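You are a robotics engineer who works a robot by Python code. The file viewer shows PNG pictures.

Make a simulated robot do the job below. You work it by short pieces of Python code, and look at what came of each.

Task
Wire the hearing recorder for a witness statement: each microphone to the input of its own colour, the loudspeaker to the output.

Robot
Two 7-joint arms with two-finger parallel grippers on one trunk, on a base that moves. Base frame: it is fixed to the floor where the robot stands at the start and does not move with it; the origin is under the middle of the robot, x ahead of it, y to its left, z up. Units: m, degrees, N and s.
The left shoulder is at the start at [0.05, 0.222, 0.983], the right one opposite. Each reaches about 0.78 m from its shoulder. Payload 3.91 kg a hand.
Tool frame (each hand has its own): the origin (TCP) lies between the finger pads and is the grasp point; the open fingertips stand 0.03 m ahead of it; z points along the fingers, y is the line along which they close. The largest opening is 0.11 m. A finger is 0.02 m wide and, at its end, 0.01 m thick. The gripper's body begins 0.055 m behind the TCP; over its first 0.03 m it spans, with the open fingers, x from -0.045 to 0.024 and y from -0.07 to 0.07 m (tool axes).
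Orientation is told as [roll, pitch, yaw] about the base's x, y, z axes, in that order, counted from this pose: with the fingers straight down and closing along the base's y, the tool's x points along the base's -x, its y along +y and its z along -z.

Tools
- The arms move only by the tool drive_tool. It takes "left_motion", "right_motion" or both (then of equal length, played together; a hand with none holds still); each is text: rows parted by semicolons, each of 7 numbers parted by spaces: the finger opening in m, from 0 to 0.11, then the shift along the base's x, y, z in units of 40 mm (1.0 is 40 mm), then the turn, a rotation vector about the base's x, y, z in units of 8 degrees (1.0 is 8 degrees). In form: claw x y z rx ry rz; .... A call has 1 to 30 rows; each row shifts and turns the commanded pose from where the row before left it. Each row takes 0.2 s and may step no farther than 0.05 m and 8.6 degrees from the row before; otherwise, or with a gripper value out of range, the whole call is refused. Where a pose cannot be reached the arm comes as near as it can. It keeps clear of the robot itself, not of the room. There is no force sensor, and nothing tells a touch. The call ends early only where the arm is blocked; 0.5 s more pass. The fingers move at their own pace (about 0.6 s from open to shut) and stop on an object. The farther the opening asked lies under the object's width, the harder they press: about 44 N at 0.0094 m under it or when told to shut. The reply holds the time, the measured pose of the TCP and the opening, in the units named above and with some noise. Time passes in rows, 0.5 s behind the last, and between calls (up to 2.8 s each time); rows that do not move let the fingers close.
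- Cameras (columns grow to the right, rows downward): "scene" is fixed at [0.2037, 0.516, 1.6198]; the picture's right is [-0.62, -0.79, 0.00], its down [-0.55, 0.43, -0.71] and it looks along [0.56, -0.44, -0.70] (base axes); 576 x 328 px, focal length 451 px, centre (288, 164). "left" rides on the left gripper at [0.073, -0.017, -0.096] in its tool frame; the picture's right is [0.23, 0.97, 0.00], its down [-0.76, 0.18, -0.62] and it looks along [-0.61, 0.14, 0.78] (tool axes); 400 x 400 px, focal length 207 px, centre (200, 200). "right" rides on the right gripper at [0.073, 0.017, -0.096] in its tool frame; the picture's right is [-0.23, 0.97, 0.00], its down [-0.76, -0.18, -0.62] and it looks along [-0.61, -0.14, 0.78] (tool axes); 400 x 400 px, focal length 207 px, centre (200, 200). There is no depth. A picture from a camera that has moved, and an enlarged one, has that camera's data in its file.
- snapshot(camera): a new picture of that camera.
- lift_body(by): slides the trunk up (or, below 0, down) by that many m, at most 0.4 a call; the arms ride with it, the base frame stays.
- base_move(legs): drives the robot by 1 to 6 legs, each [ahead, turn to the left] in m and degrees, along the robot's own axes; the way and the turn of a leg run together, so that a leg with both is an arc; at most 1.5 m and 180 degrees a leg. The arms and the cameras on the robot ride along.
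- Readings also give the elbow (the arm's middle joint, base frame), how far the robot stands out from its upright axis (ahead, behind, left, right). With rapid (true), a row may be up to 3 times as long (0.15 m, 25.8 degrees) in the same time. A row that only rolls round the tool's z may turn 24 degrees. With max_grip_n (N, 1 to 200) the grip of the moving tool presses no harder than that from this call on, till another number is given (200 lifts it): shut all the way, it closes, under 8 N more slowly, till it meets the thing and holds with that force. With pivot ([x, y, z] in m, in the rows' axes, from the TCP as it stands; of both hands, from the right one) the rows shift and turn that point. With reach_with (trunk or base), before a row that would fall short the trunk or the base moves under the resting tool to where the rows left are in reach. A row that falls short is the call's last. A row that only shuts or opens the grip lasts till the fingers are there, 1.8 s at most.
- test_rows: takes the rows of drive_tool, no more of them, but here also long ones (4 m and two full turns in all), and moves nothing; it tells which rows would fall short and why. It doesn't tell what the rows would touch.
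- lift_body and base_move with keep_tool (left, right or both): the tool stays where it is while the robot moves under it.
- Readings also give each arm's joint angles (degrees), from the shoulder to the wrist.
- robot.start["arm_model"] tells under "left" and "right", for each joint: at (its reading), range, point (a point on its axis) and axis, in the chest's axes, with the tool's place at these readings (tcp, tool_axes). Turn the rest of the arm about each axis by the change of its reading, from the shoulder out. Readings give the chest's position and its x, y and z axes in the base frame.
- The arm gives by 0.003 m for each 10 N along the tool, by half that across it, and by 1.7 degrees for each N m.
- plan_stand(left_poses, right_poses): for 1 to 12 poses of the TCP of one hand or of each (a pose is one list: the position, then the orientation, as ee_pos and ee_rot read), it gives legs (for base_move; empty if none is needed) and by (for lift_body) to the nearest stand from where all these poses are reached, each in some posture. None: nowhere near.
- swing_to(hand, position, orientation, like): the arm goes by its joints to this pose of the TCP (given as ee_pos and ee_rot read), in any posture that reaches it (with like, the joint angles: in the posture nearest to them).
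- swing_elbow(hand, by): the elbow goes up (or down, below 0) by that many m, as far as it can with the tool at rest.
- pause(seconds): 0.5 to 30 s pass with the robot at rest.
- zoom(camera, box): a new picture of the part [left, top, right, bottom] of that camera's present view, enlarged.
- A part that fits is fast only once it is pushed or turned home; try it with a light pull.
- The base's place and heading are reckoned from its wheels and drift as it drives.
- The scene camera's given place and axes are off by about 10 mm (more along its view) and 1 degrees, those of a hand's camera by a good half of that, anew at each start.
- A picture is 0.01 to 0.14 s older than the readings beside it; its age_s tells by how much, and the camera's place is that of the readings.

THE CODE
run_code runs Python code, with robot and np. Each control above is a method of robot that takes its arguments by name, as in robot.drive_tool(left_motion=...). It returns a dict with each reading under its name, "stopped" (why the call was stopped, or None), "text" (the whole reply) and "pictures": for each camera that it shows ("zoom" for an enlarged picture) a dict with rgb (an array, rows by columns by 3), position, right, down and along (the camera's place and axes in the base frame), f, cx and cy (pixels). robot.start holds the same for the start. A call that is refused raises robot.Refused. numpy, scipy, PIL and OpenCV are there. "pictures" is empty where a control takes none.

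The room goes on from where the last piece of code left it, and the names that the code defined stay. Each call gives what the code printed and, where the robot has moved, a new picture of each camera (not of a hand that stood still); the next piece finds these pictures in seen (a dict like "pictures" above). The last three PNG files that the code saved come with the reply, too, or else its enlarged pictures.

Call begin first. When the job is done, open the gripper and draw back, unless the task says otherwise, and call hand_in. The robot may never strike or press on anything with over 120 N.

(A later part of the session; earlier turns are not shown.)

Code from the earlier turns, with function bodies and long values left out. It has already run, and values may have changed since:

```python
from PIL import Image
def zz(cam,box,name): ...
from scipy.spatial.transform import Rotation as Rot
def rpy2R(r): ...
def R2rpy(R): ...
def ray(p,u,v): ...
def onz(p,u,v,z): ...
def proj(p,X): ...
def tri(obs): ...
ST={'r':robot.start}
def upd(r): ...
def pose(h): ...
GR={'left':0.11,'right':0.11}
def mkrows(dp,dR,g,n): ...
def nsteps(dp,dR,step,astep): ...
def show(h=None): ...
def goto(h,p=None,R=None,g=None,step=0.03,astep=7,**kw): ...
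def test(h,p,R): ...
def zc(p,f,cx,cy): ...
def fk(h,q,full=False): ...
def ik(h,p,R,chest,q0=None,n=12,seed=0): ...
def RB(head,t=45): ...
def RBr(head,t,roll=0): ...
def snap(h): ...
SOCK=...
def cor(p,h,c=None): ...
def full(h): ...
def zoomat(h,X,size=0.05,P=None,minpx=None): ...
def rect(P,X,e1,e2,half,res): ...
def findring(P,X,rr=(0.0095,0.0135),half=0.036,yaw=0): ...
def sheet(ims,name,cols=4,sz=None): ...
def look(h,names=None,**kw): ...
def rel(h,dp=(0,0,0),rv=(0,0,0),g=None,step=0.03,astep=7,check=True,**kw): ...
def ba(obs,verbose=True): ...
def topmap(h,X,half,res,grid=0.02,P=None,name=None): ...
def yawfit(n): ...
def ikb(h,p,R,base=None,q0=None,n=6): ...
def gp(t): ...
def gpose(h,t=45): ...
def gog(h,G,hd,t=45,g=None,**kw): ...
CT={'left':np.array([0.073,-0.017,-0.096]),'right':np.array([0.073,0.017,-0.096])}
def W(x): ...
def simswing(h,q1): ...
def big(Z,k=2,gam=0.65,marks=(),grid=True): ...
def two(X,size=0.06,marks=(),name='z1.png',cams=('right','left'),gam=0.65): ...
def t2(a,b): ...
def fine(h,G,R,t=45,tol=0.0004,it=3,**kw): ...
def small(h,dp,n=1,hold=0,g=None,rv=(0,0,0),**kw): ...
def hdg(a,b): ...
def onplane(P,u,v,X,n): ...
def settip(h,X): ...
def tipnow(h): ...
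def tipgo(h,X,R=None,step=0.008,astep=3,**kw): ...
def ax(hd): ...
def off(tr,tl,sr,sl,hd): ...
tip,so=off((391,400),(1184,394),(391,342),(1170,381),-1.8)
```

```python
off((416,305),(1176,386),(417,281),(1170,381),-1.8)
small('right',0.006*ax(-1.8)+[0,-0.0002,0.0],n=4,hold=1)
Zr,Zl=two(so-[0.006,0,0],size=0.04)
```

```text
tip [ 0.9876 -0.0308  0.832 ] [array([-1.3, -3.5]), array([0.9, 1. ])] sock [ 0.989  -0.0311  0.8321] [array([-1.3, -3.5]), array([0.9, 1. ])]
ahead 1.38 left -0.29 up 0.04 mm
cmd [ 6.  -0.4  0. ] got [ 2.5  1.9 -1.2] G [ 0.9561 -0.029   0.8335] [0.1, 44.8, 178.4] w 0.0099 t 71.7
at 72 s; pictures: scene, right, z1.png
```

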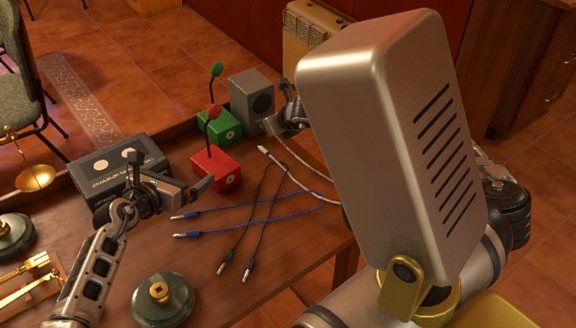

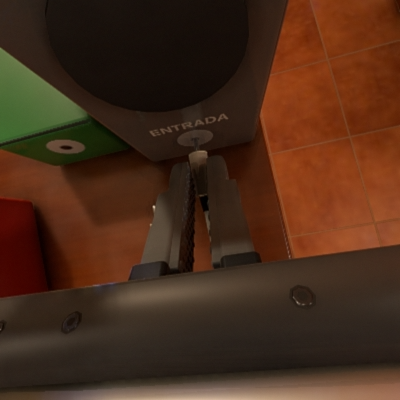

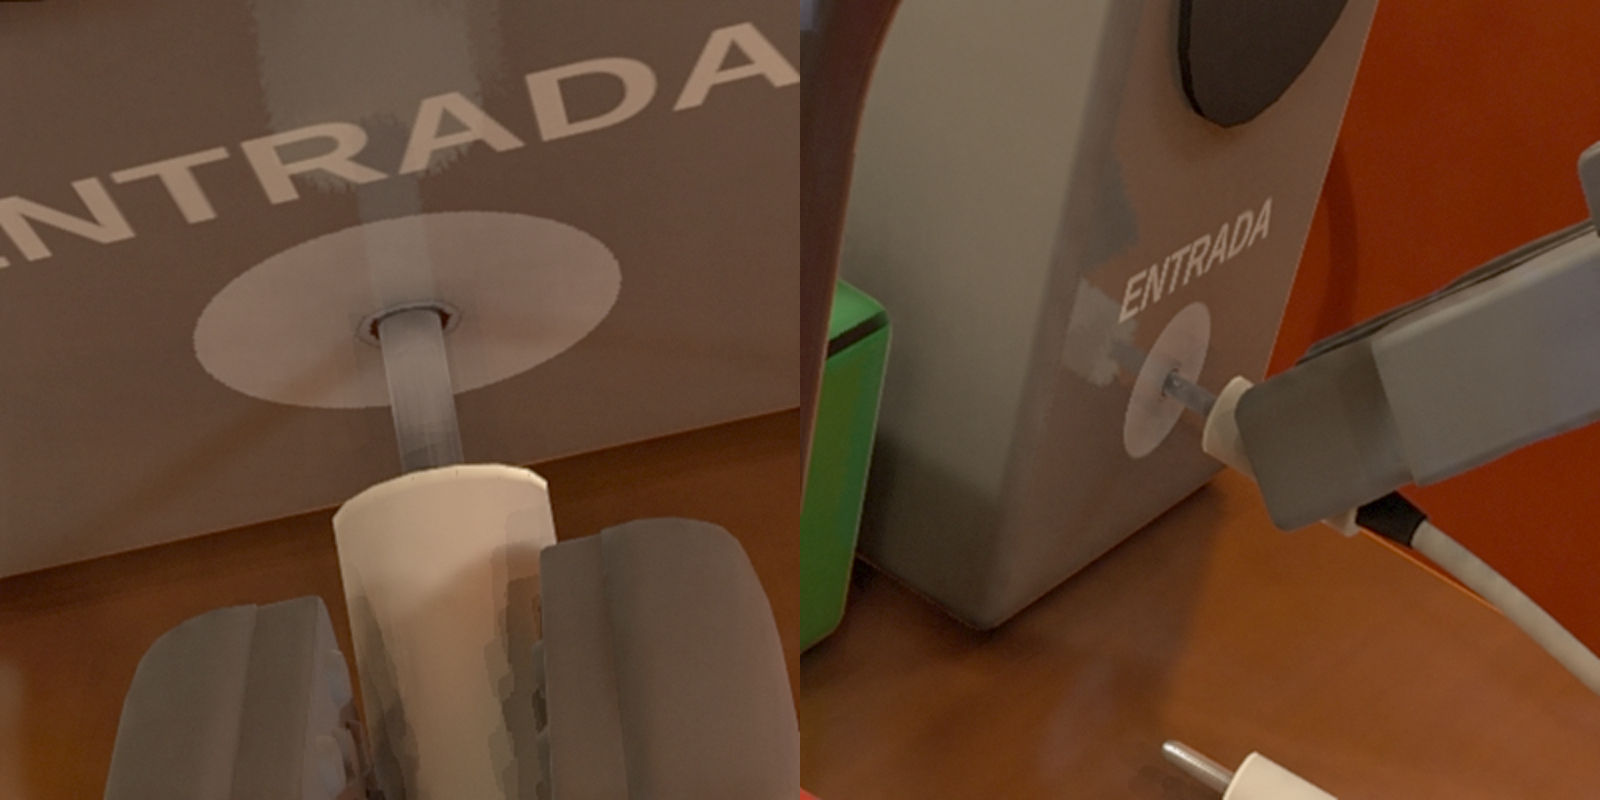

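```python
small('right',0.008*ax(-1.8),n=5,hold=1)
Zr,Zl=two(so-[0.006,0,0],size=0.04)
```

```text
cmd [ 8.  -0.3  0. ] got [ 6.4 -0.9 -0.8] G [ 0.9625 -0.0299  0.8327] [0.1, 44.4, 178.4] w 0.0099 t 73.0
at 73 s; pictures: scene, right, z1.png
```

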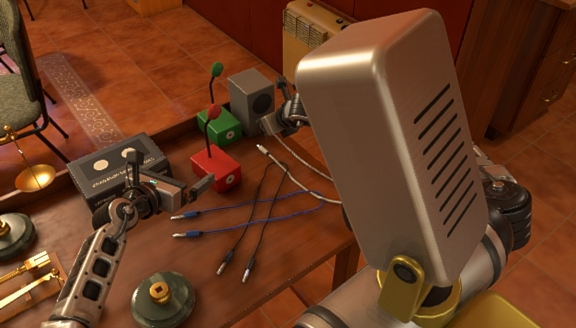

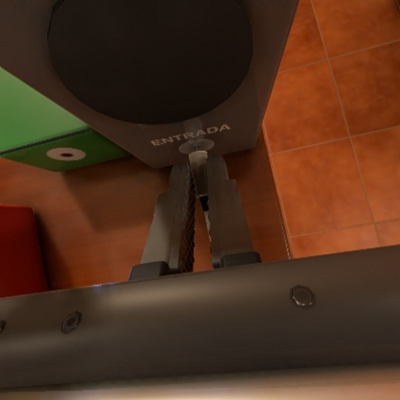

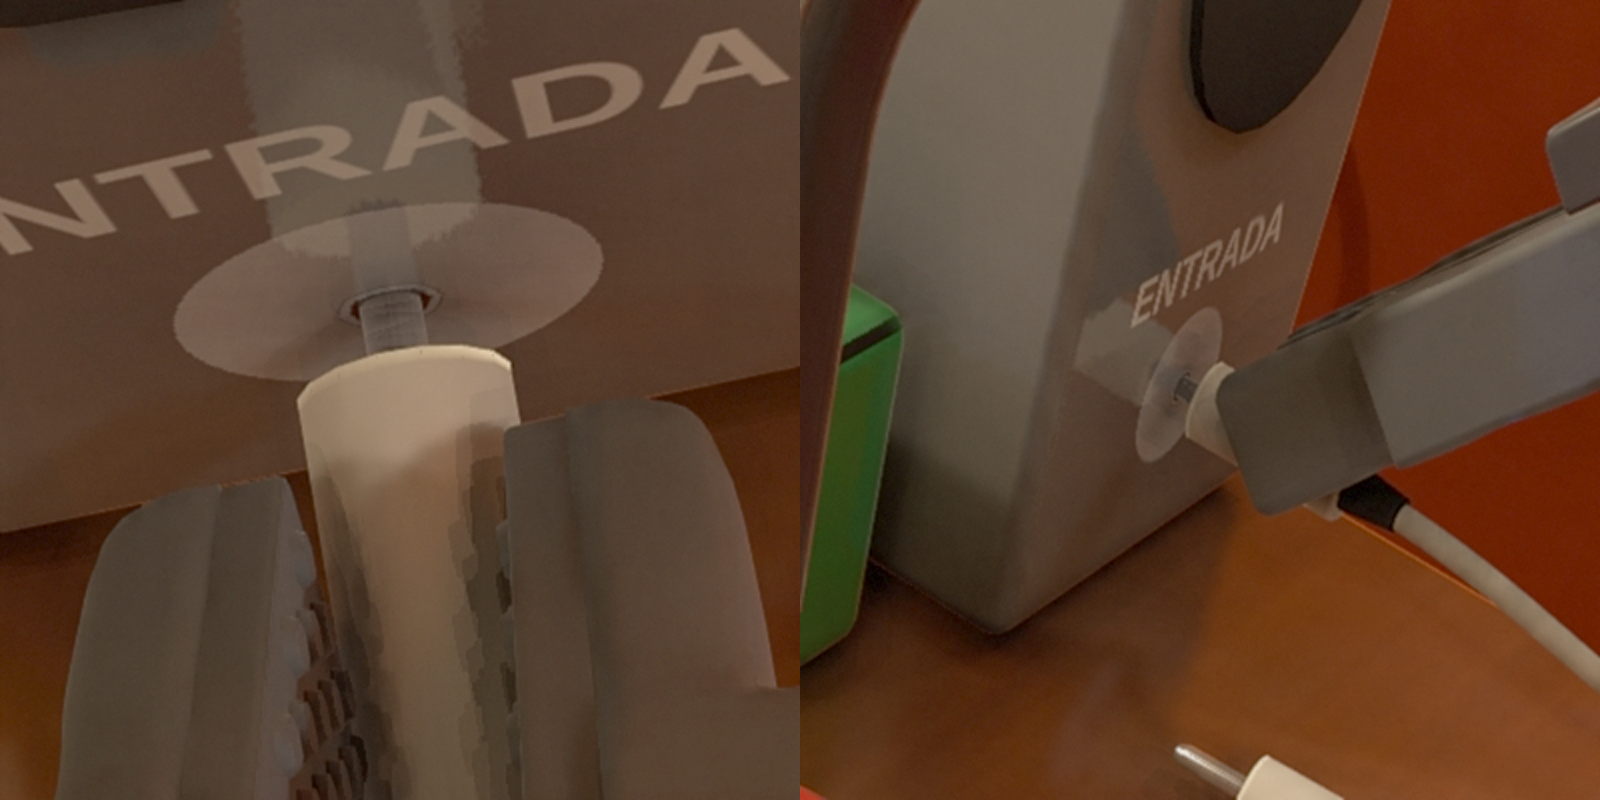

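```python
def boxof(Z,h):
    f0=206.6 if h!='scene' else 450.6;c=(200,200) if h!='scene' else (288,164)
    k=Z['f']/f0;H,Wd=Z['rgb'].shape[:2]
    l=c[0]-Z['cx']/k;t=c[1]-Z['cy']/k
    return [int(round(l)),int(round(t)),int(round(l+Wd/k)),int(round(t+H/k))]
BX={'right':boxof(Zr,'right'),'left':boxof(Zl,'left')};print(BX)
def same(name='z1.png',cams=('right','left'),gam=0.65):
    Zs=[cor(robot.zoom(camera=h,box=BX[h])['pictures']['zoom'],h) for h in cams]
    sheet([big(Z,2,gam) for Z in Zs],name);return Zs
small('right',0.004*ax(-1.8),n=4,hold=1)
Zr,Zl=same()
```

```text
{'right': [164, 122, 231, 189], 'left': [178, 51, 245, 118]}
cmd [ 4.  -0.1  0. ] got [ 4.5  0.3 -0.8] G [ 0.967  -0.0296  0.8318] [0.1, 44.3, 178.4] w 0.0098 t 74.1
at 74 s; pictures: scene, right, z1.png
```

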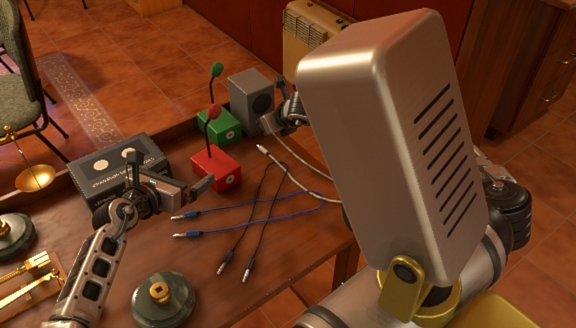

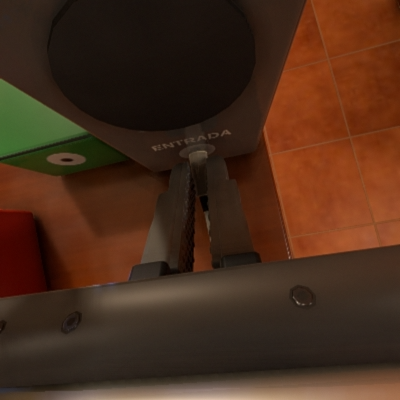

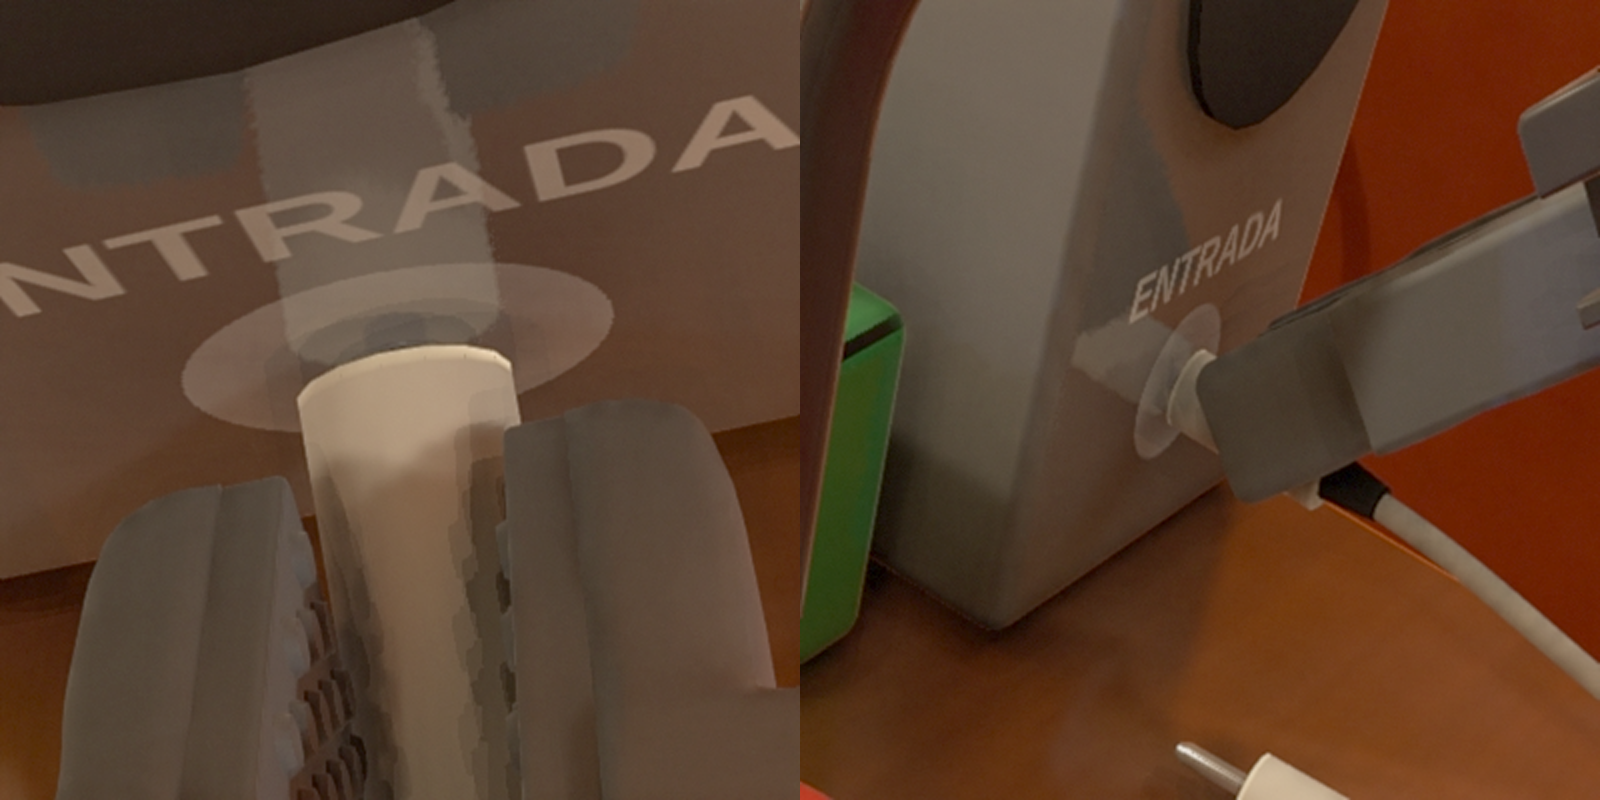

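```python
small('right',0.0025*ax(-1.8),n=3,hold=1)
Zr,Zl=same()
```

```text
cmd [ 2.5 -0.1  0. ] got [ 3.8 -0.7  1.1] G [ 0.9707 -0.0304  0.8329] [0.2, 44.2, 178.4] w 0.0098 t 75.0
at 75 s; pictures: scene, z1.png
```

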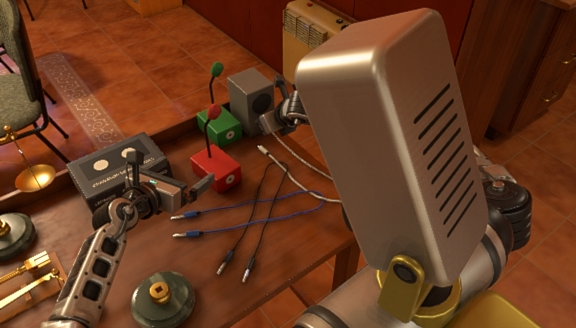

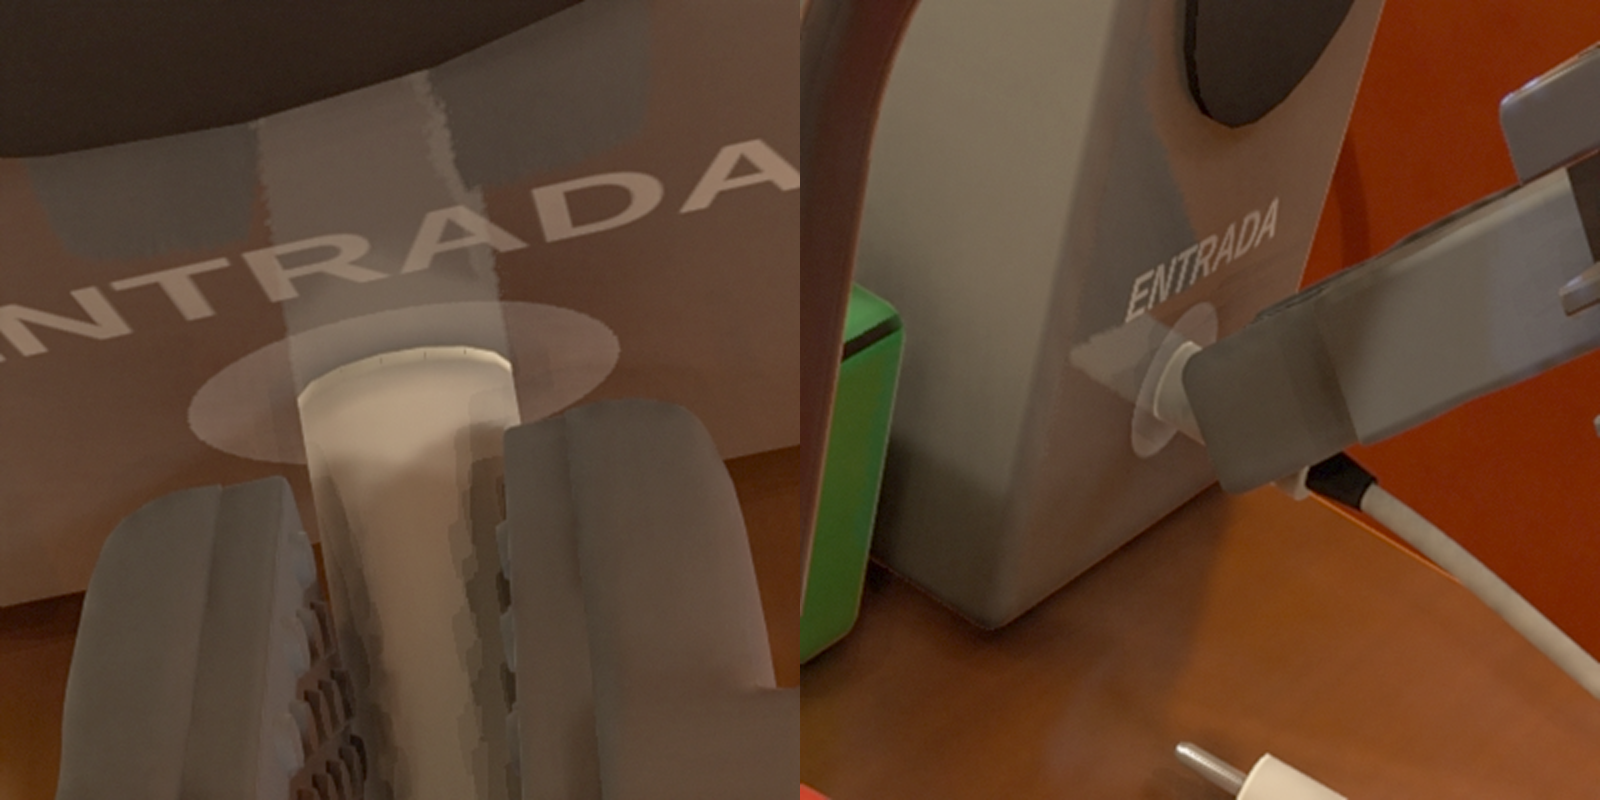

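```python
small('right',0.0015*ax(-1.8),n=2,hold=1)
Zr,Zl=same('z1.png')
small('right',-0.0035*ax(-1.8),n=4,hold=1)
Zr,Zl=same('z2.png')
```

```text
cmd [ 1.5 -0.   0. ] got [ 0.6 -0.  -0.3] G [ 0.9714 -0.0304  0.8326] [0.1, 44.3, 178.5] w 0.0098 t 75.7
cmd [-3.5  0.1 -0. ] got [ 0.   0.  -0.1] G [ 0.9714 -0.0304  0.8325] [0.0, 44.6, 178.5] w 0.0098 t 76.8
at 77 s; pictures: scene, z1.png, z2.png
```

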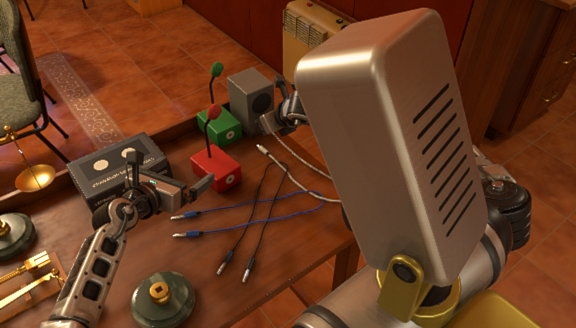

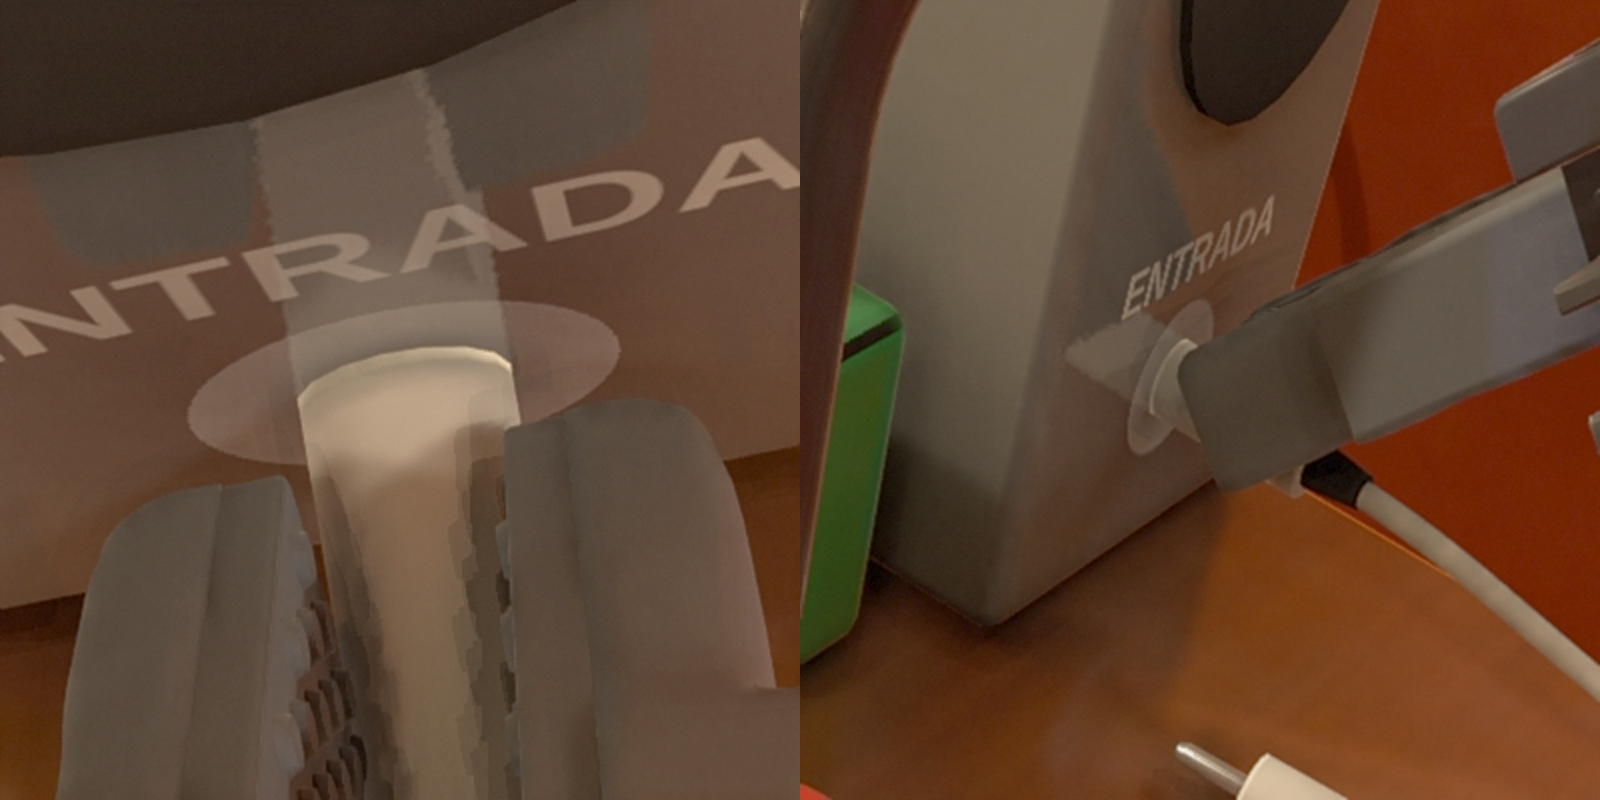

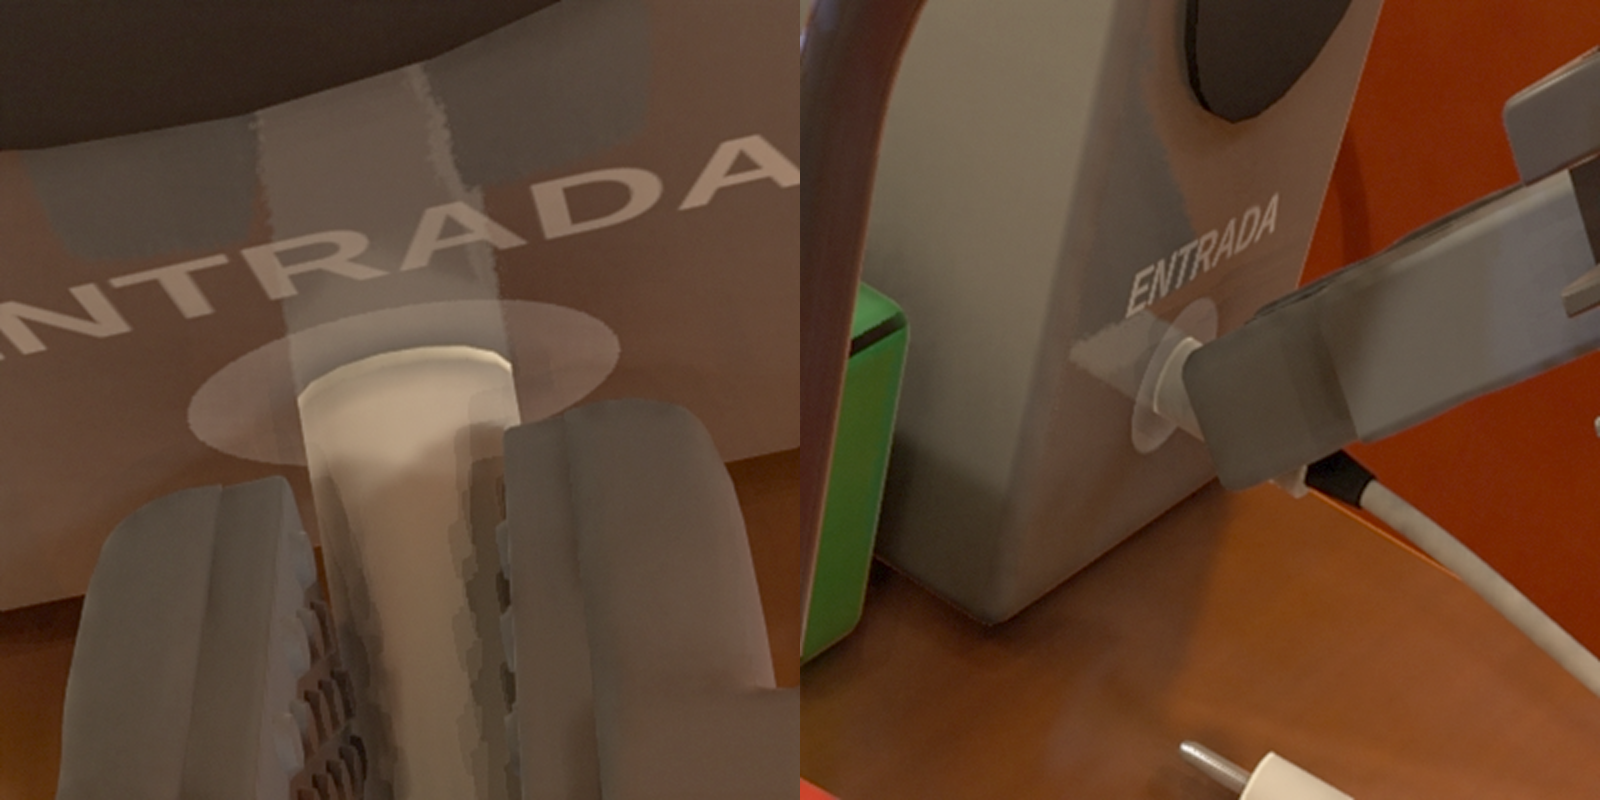

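```python
small('right',-0.002*ax(-1.8),n=3,hold=1)
Zr,Zl=same('z2.png')
```

```text
cmd [-2.   0.1 -0. ] got [-0.1 -0.2 -0.1] G [ 0.9713 -0.0305  0.8324] [0.0, 44.9, 178.3] w 0.0098 t 77.7
at 78 s; pictures: scene, z2.png
```

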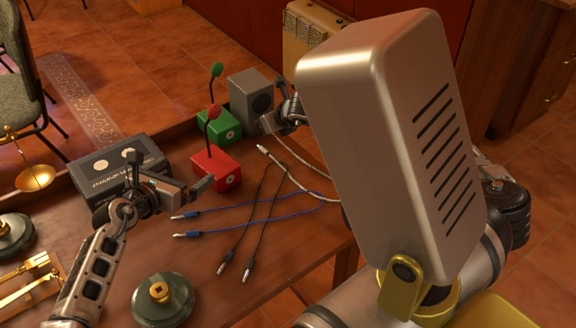

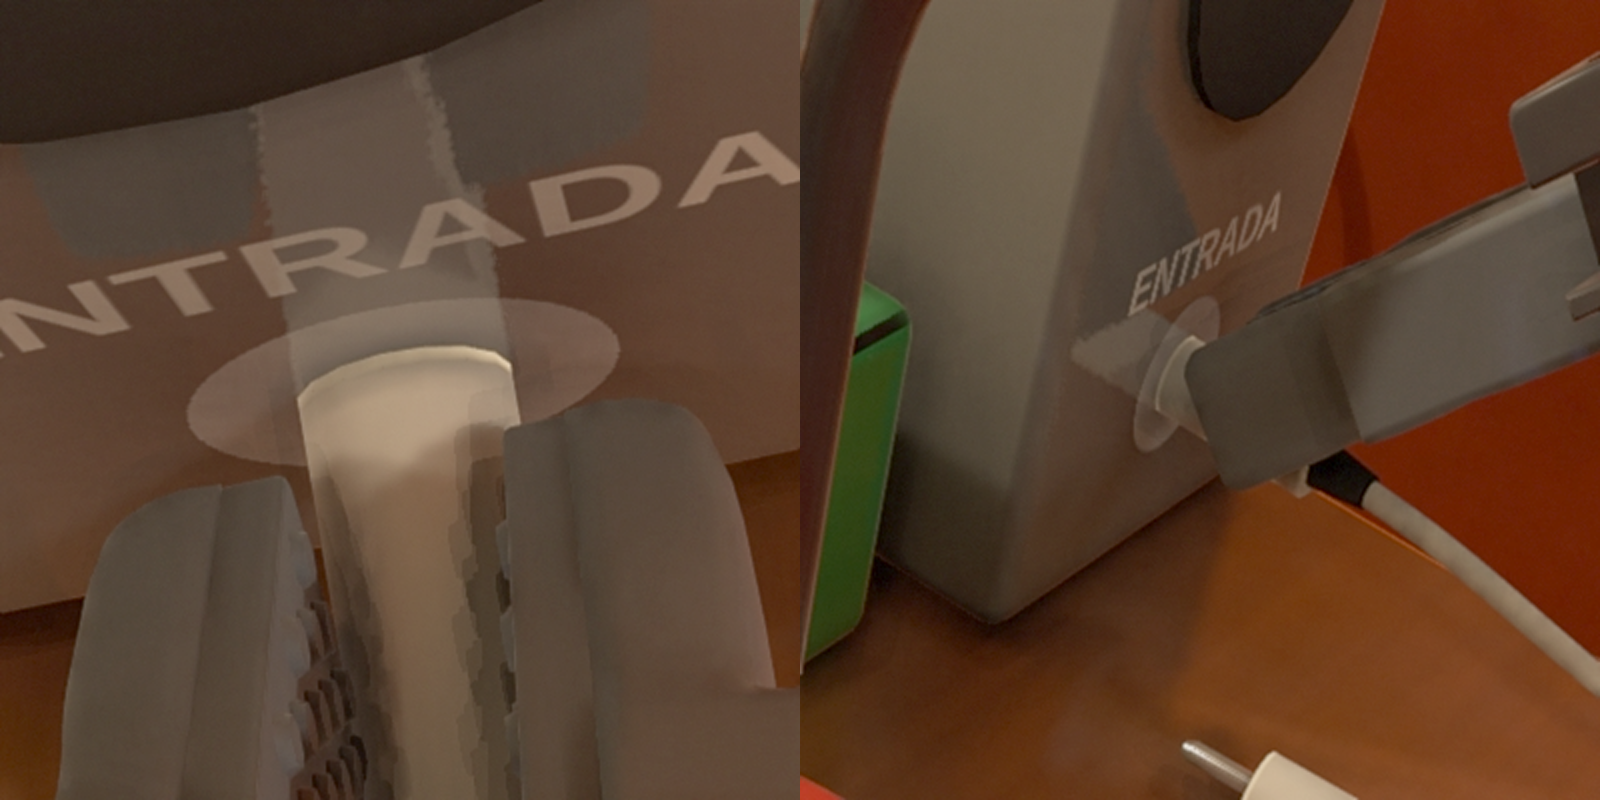

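```python
small('right',0.003*ax(-1.8),n=3,hold=1)
small('right',[0,0,0],g=0.03,hold=1)
small('right',[-0.03,0,0.035],n=4,hold=1)
Zr,Zl=two(so-[0.02,0,0],size=0.09)
```

```text
cmd [ 3.  -0.1  0. ] got [0.  0.  0.2] G [ 0.9713 -0.0305  0.8326] [0.1, 44.5, 178.5] w 0.0098 t 78.6
cmd [0 0 0] got [1.4 0.2 2.2] G [ 0.9728 -0.0303  0.8348] [-0.5, 44.8, 178.0] w 0.0298 t 79.4
cmd [-30.   0.  35.] got [-30.3   0.9  33.7] G [ 0.9425 -0.0294  0.8685] [-0.5, 44.8, 178.0] w 0.0298 t 80.7
at 81 s; pictures: scene, right, z1.png
```

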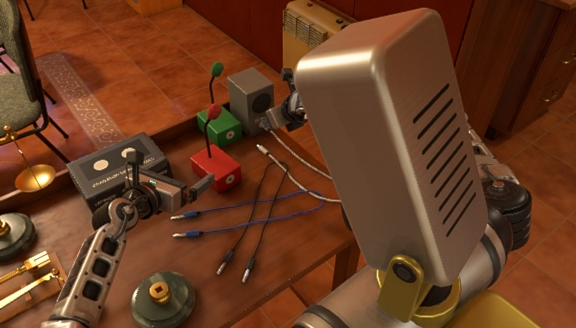

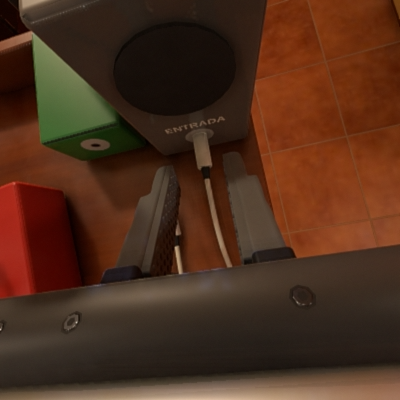

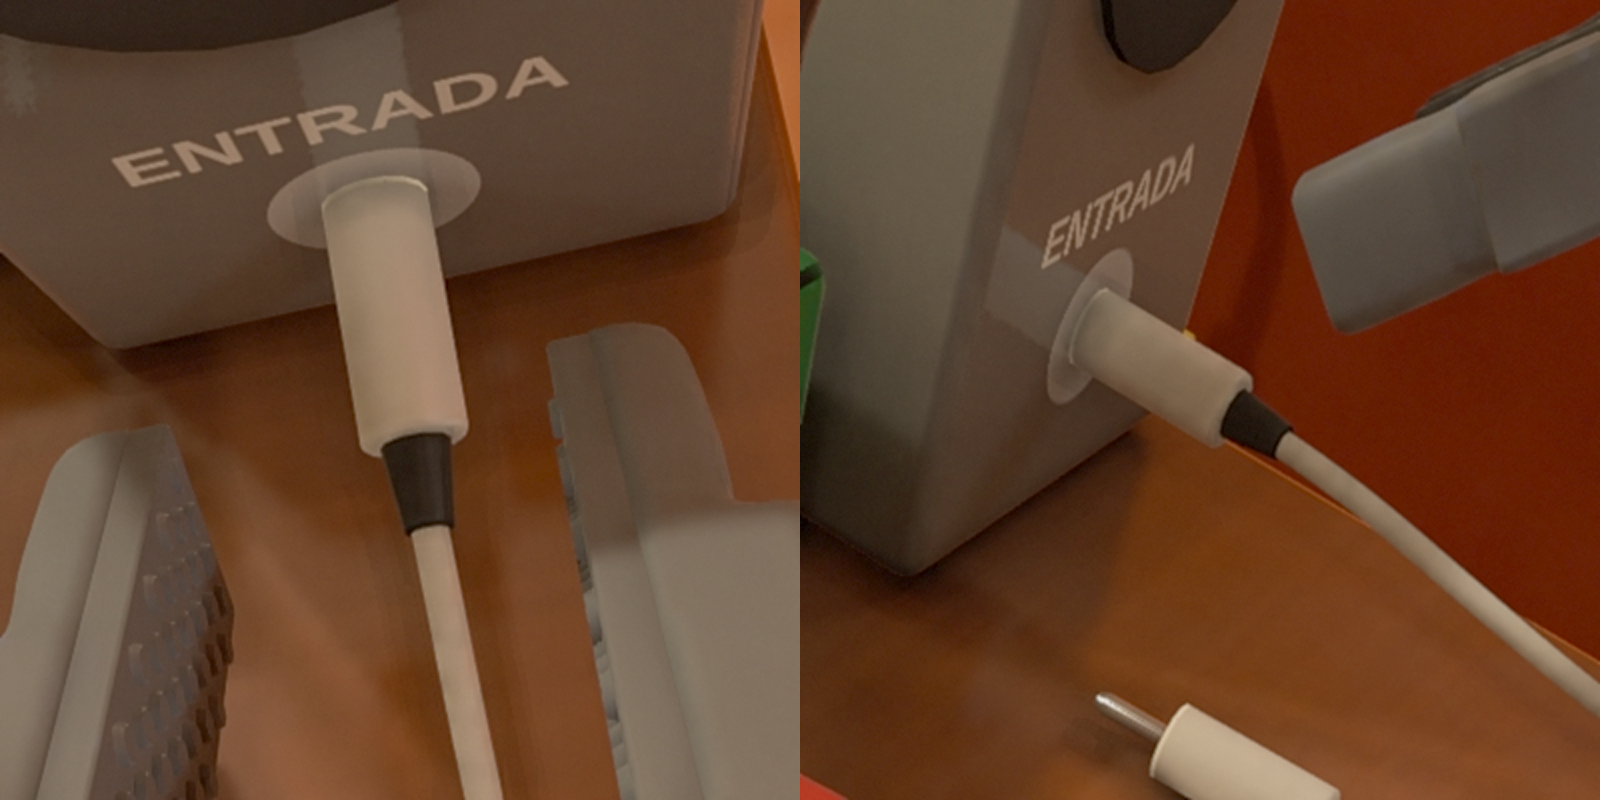

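```python
goto('left',[0.83,0.33,1.06]);goto('left',[0.84,0.46,1.08]);show('left')
gog('right',[0.82,-0.02,0.93],0);show('right')
gog('right',[0.77,0.15,0.92],35);show('right')
gog('right',[0.797,0.285,0.86],58,g=0.035);show('right')
upd(robot.pause(seconds=0.5))
topmap('right',[0.812,0.305,0.807],0.06,0.00015,0.01,name='z1.png');
```

```text
left [0.8387, 0.4605, 1.0781] [0.7, 71.9, 117.6] w 0.1098 q [76.9, 62.0, -57.5, 81.9, -45.7, 59.8, -52.9] elb [0.4931, 0.6784, 1.0434]
right [0.8055, -0.0198, 0.9532] [0.2, 45.1, -179.7] w 0.0298 q [75.1, 56.6, -68.0, 120.5, -132.0, 80.5, 61.7] elb [0.5234, -0.2605, 1.0279]
right [0.7584, 0.1408, 0.9417] [0.4, 44.8, -144.7] w 0.0298 q [74.0, 41.9, -70.6, 122.9, -126.9, 71.2, 45.6] elb [0.576, -0.2067, 1.0131]
right [0.7888, 0.2734, 0.883] [-0.4, 45.1, -122.2] w 0.0348 q [71.4, 21.0, -76.0, 97.3, -119.7, 55.6, 19.0] elb [0.6201, -0.111, 0.9773]
at 89 s; pictures: scene, right, left, z1.png
```

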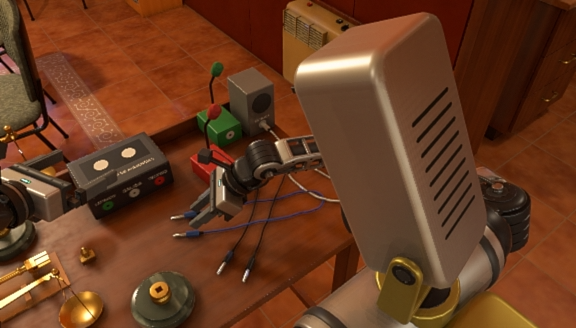

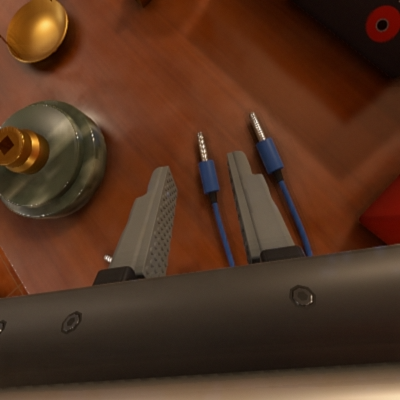

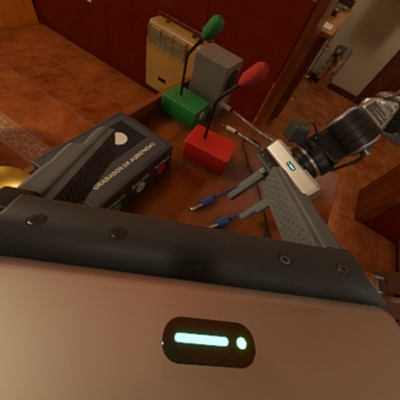

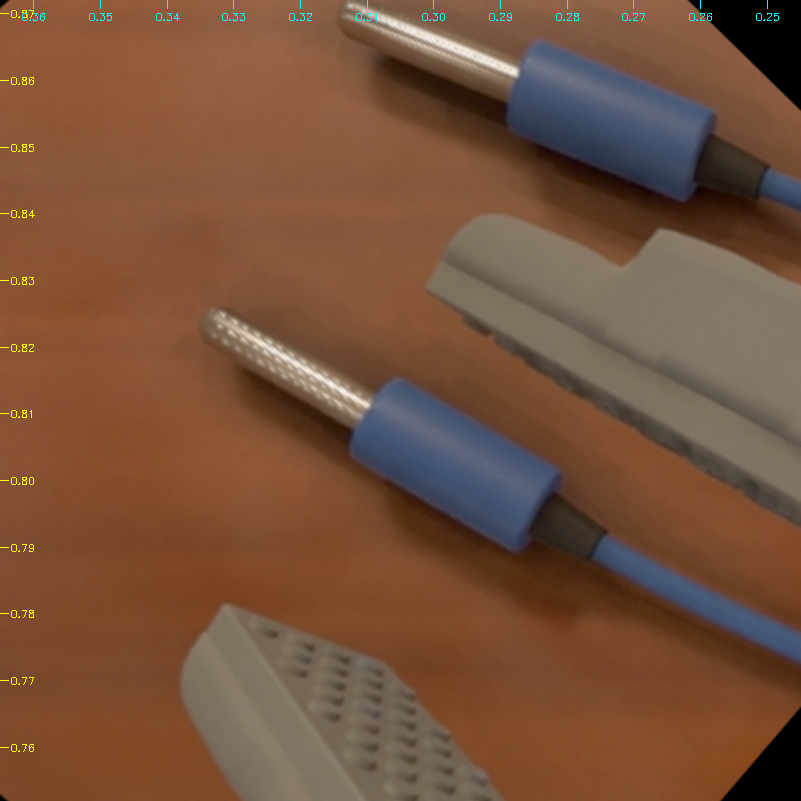

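```python
def mp(X,half,res,u,v):
    n=int(round(half/res));return np.array([X[0]-(v-n)*res,X[1]-(u-n)*res,X[2]])
def descend(h,tipX,frontX,rearX,back=0.019,z=0.8065,g=0.032):
    hd=hdg(tipX,rearX);G=frontX-back*ax(hd);G[2]=z
    R=RB(hd,45);p,Rc=pose(h);tp=G-R@gp(45)
    print('heading',hd,'G',G)
    d=tp-p;up=max(0,-d[2]-0.02)
    GR[h]=g
    rows=mkrows(np.array([d[0],d[1],-up]),R@Rc.T,g,4)+mkrows(np.array([0,0,d[2]+up]),np.eye(3),g,4)+mkrows(np.zeros(3),np.eye(3),g,1)
    r=upd(robot.drive_tool(**{h+'_motion':';'.join(rows)}))
    if 'short' in r['text']:print(r['text'])
    print('G now',gpose(h)[0],r[h+'_ee_rot']);return G,hd
m=lambda u,v:mp([0.812,0.305,0.807],0.06,0.00015,u,v)
G,hd=descend('right',m(203,318),m(372,416),m(541,514))
Zr,Zl=two(G+0.018*ax(hd),size=0.085)
```

```text
heading 59.891340864193225 G [0.8001 0.2928 0.8065]
G now [0.8016 0.2916 0.8062] [0.2, 45.2, -119.8]
at 91 s; pictures: scene, right, z1.png
```

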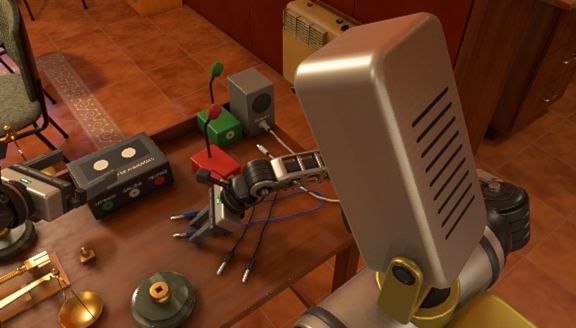

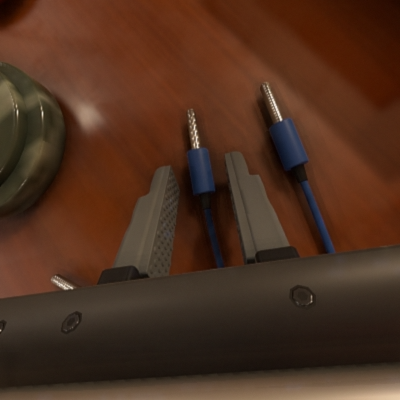

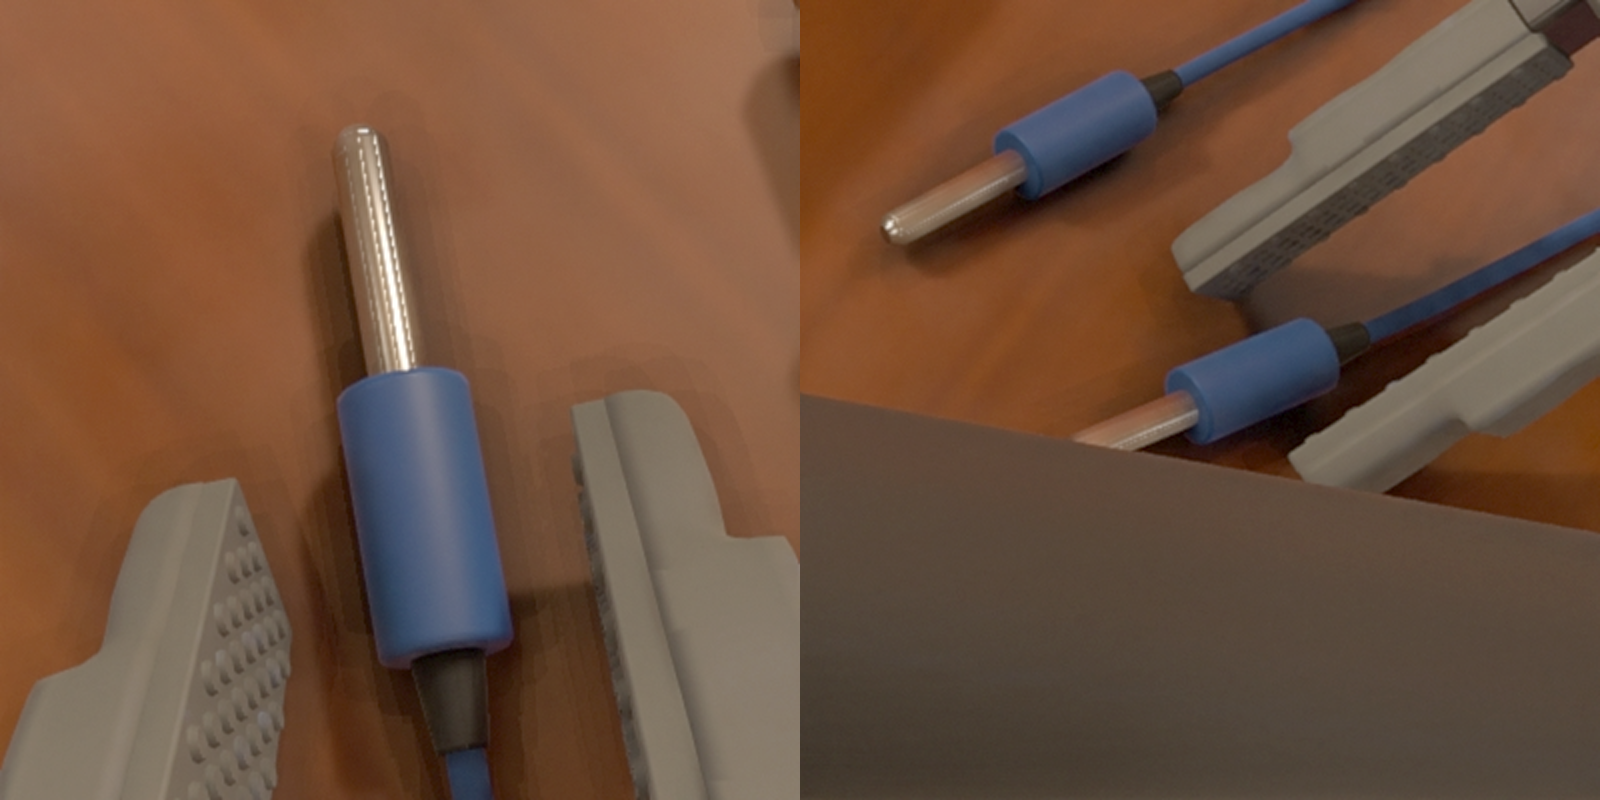

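```python
small('right',[0,0,0],g=0.0,hold=2)
BX['right']=[150,95,250,195]
Zr0=cor(robot.zoom(camera='right',box=BX['right'])['pictures']['zoom'],'right');P0=pose('right')
small('right',[-0.005,-0.03,0.07],n=6,hold=1)
Zr1=cor(robot.zoom(camera='right',box=BX['right'])['pictures']['zoom'],'right')
sheet([big(Zr0),big(Zr1)],'z1.png')
```

```text
cmd [0 0 0] got [ 0.2 -0.1 -0.3] G [0.8018 0.2915 0.8059] [0.2, 45.2, -119.8] w 0.0119 t 91.6
cmd [ -5. -30.  70.] got [ -3.9 -29.2  70.8] G [0.7979 0.2623 0.8767] [0.2, 45.2, -119.8] w 0.0119 t 93.3
at 93 s; pictures: scene, right, z1.png
```

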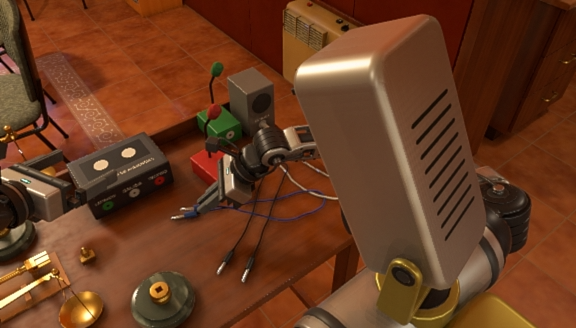

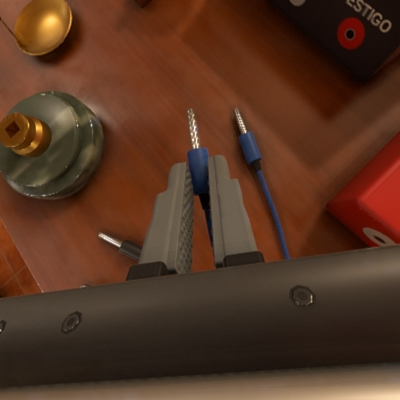

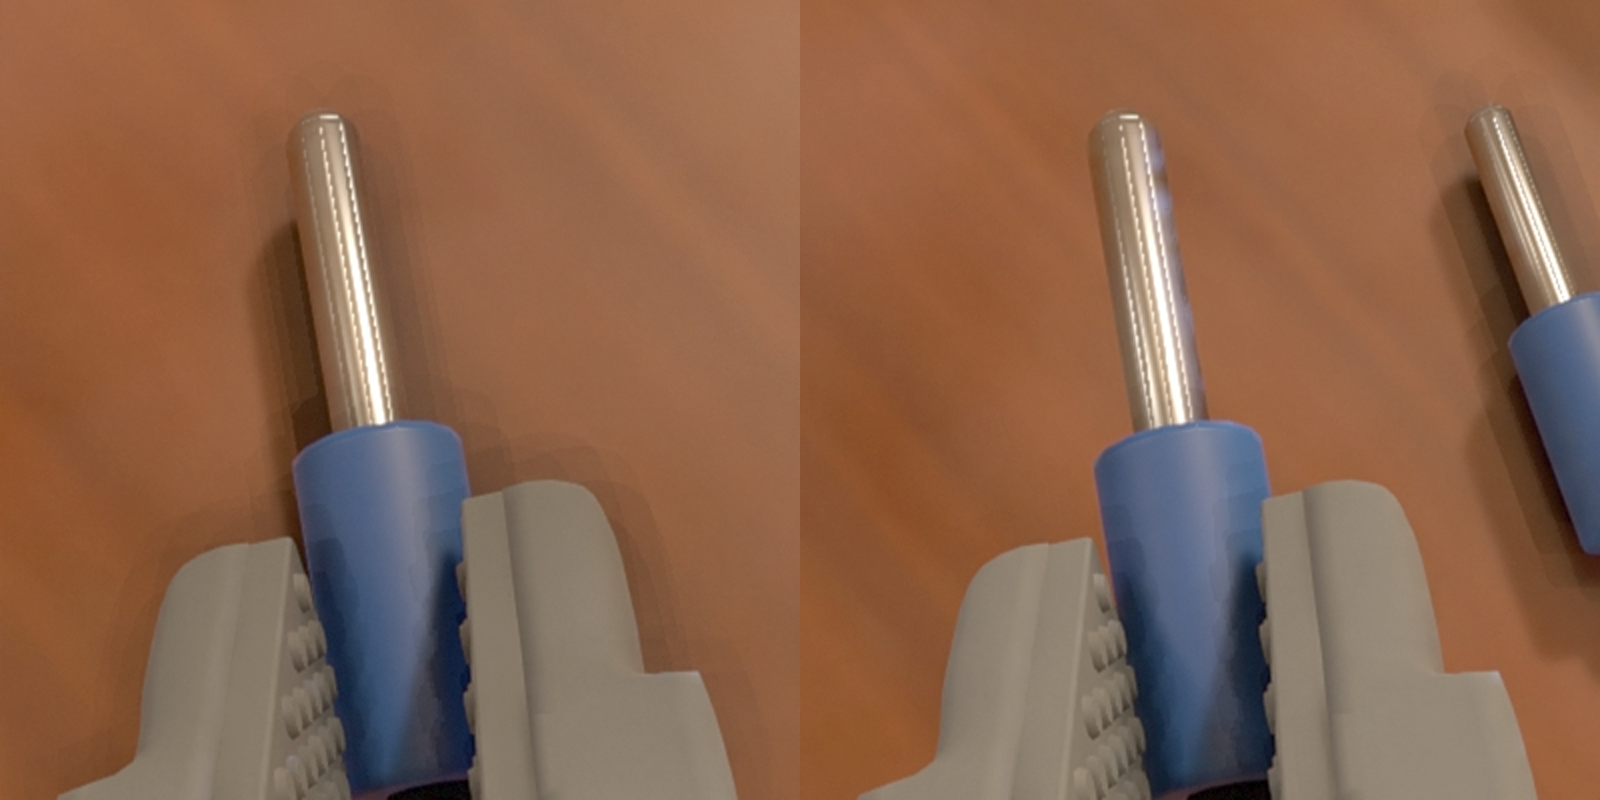

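```python
tp=onz(Zr0,319/2,109/2,0.807);ST['tip']=P0[1].T@(tp-P0[0]);print(ST['tip'])
gog('right',[0.80,0.16,0.91],30,step=0.02,astep=5);show('right')
gog('right',[0.82,0.064,0.90],0,step=0.02,astep=5);show('right')
upd(robot.pause(seconds=0.5))
look('right',['gmic'])
Z=zoomat('right',SOCK['gmic'],0.12);Image.fromarray(big(Z)).save('z1.png')
```

```text
[ 0.0301 -0.0015  0.0606]
right [0.7861, 0.1524, 0.9323] [0.1, 45.1, -150.5] w 0.0119 q [74.9, 36.6, -72.2, 116.6, -130.9, 72.7, 49.9] elb [0.5913, -0.1836, 1.0039]
right [0.8066, 0.0634, 0.9226] [-0.3, 44.7, -179.9] w 0.012 q [72.5, 41.0, -71.2, 117.6, -141.2, 87.7, 70.3] elb [0.575, -0.2015, 0.999]
93 right gmic [1.0065 0.0643 0.8344] r 0.0121 ok 1.00 rms 0.00003 sc 9.5
at 97 s; pictures: scene, right, z1.png
```

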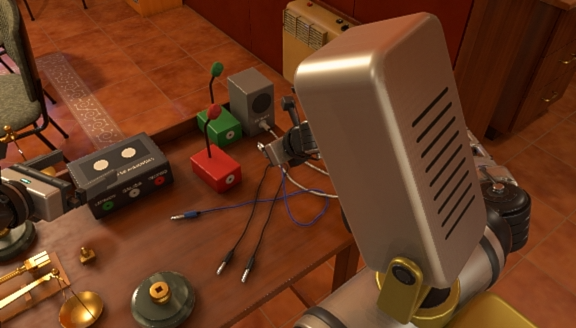

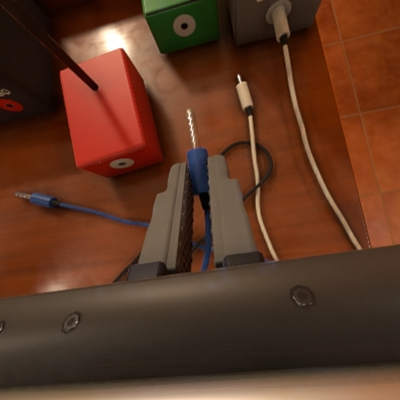

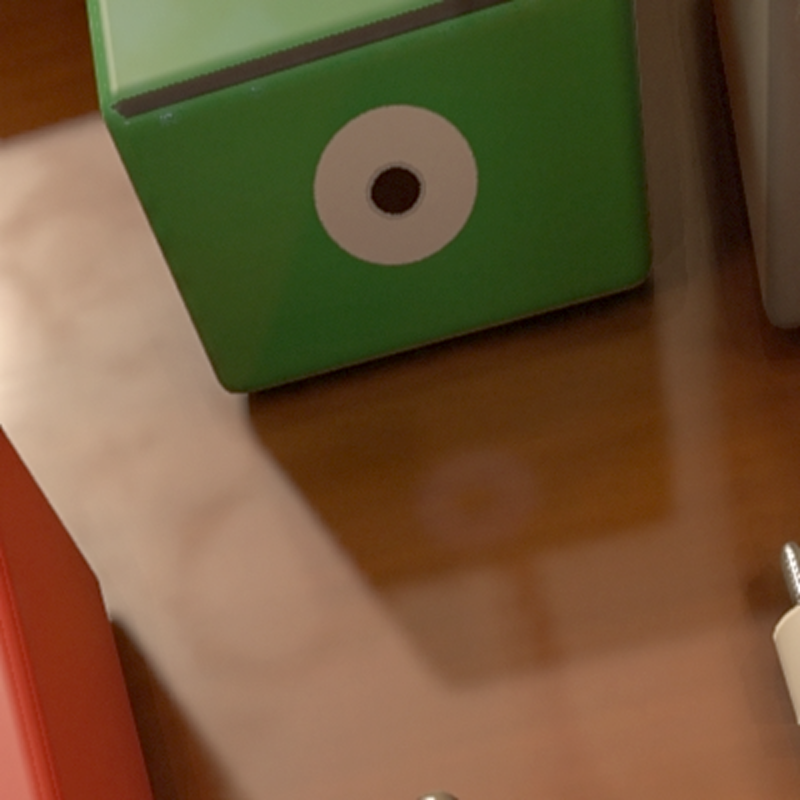

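```python
a=onz(Z,240/2,393/2,0.80);b=onz(Z,640/2,287/2,0.80);print(a,b,hdg(a,b)-90)
HD=hdg(a,b)-90
def RH(hd,roll=0,t=45): return Rot.from_rotvec(ax(hd)*roll,degrees=True).as_matrix()@RB(hd,t)
tipgo('right',SOCK['gmic']-0.02*ax(HD)+[0,0,0.025],RH(HD,8),step=0.02);show('right')
R=RB(-55,72);pL=np.array([0.945,0.365,1.06])-R@CT['left'];print(pL)
goto('left',pL+[-0.02,0.02,0.06],R,g=0.01);goto('left',pL,R);show('left')
upd(robot.pause(seconds=0.5))
Zr,Zl=two(SOCK['gmic']-[0.02,0,0],size=0.1)
```

```text
[1.0143 0.0997 0.8   ] [1.0125 0.0292 0.8   ] -1.460751739525179
tip [0.9857 0.0642 0.8583] [-11.1, 44.7, 171.0] w 0.0119
right [0.9214, 0.0611, 0.8791] [-11.1, 44.7, 171.0] w 0.0119 q [70.2, 32.9, -71.0, 88.0, -140.9, 65.6, 62.0] elb [0.5966, -0.1716, 0.9834]
[0.9705 0.2989 0.9609]
left [0.9716, 0.2995, 0.9593] [-0.5, 72.0, 125.0] w 0.01 q [74.0, 29.0, -66.7, 58.7, -59.4, 37.5, -54.1] elb [0.6001, 0.55, 0.9977]
at 103 s; pictures: scene, right, left, z1.png
```

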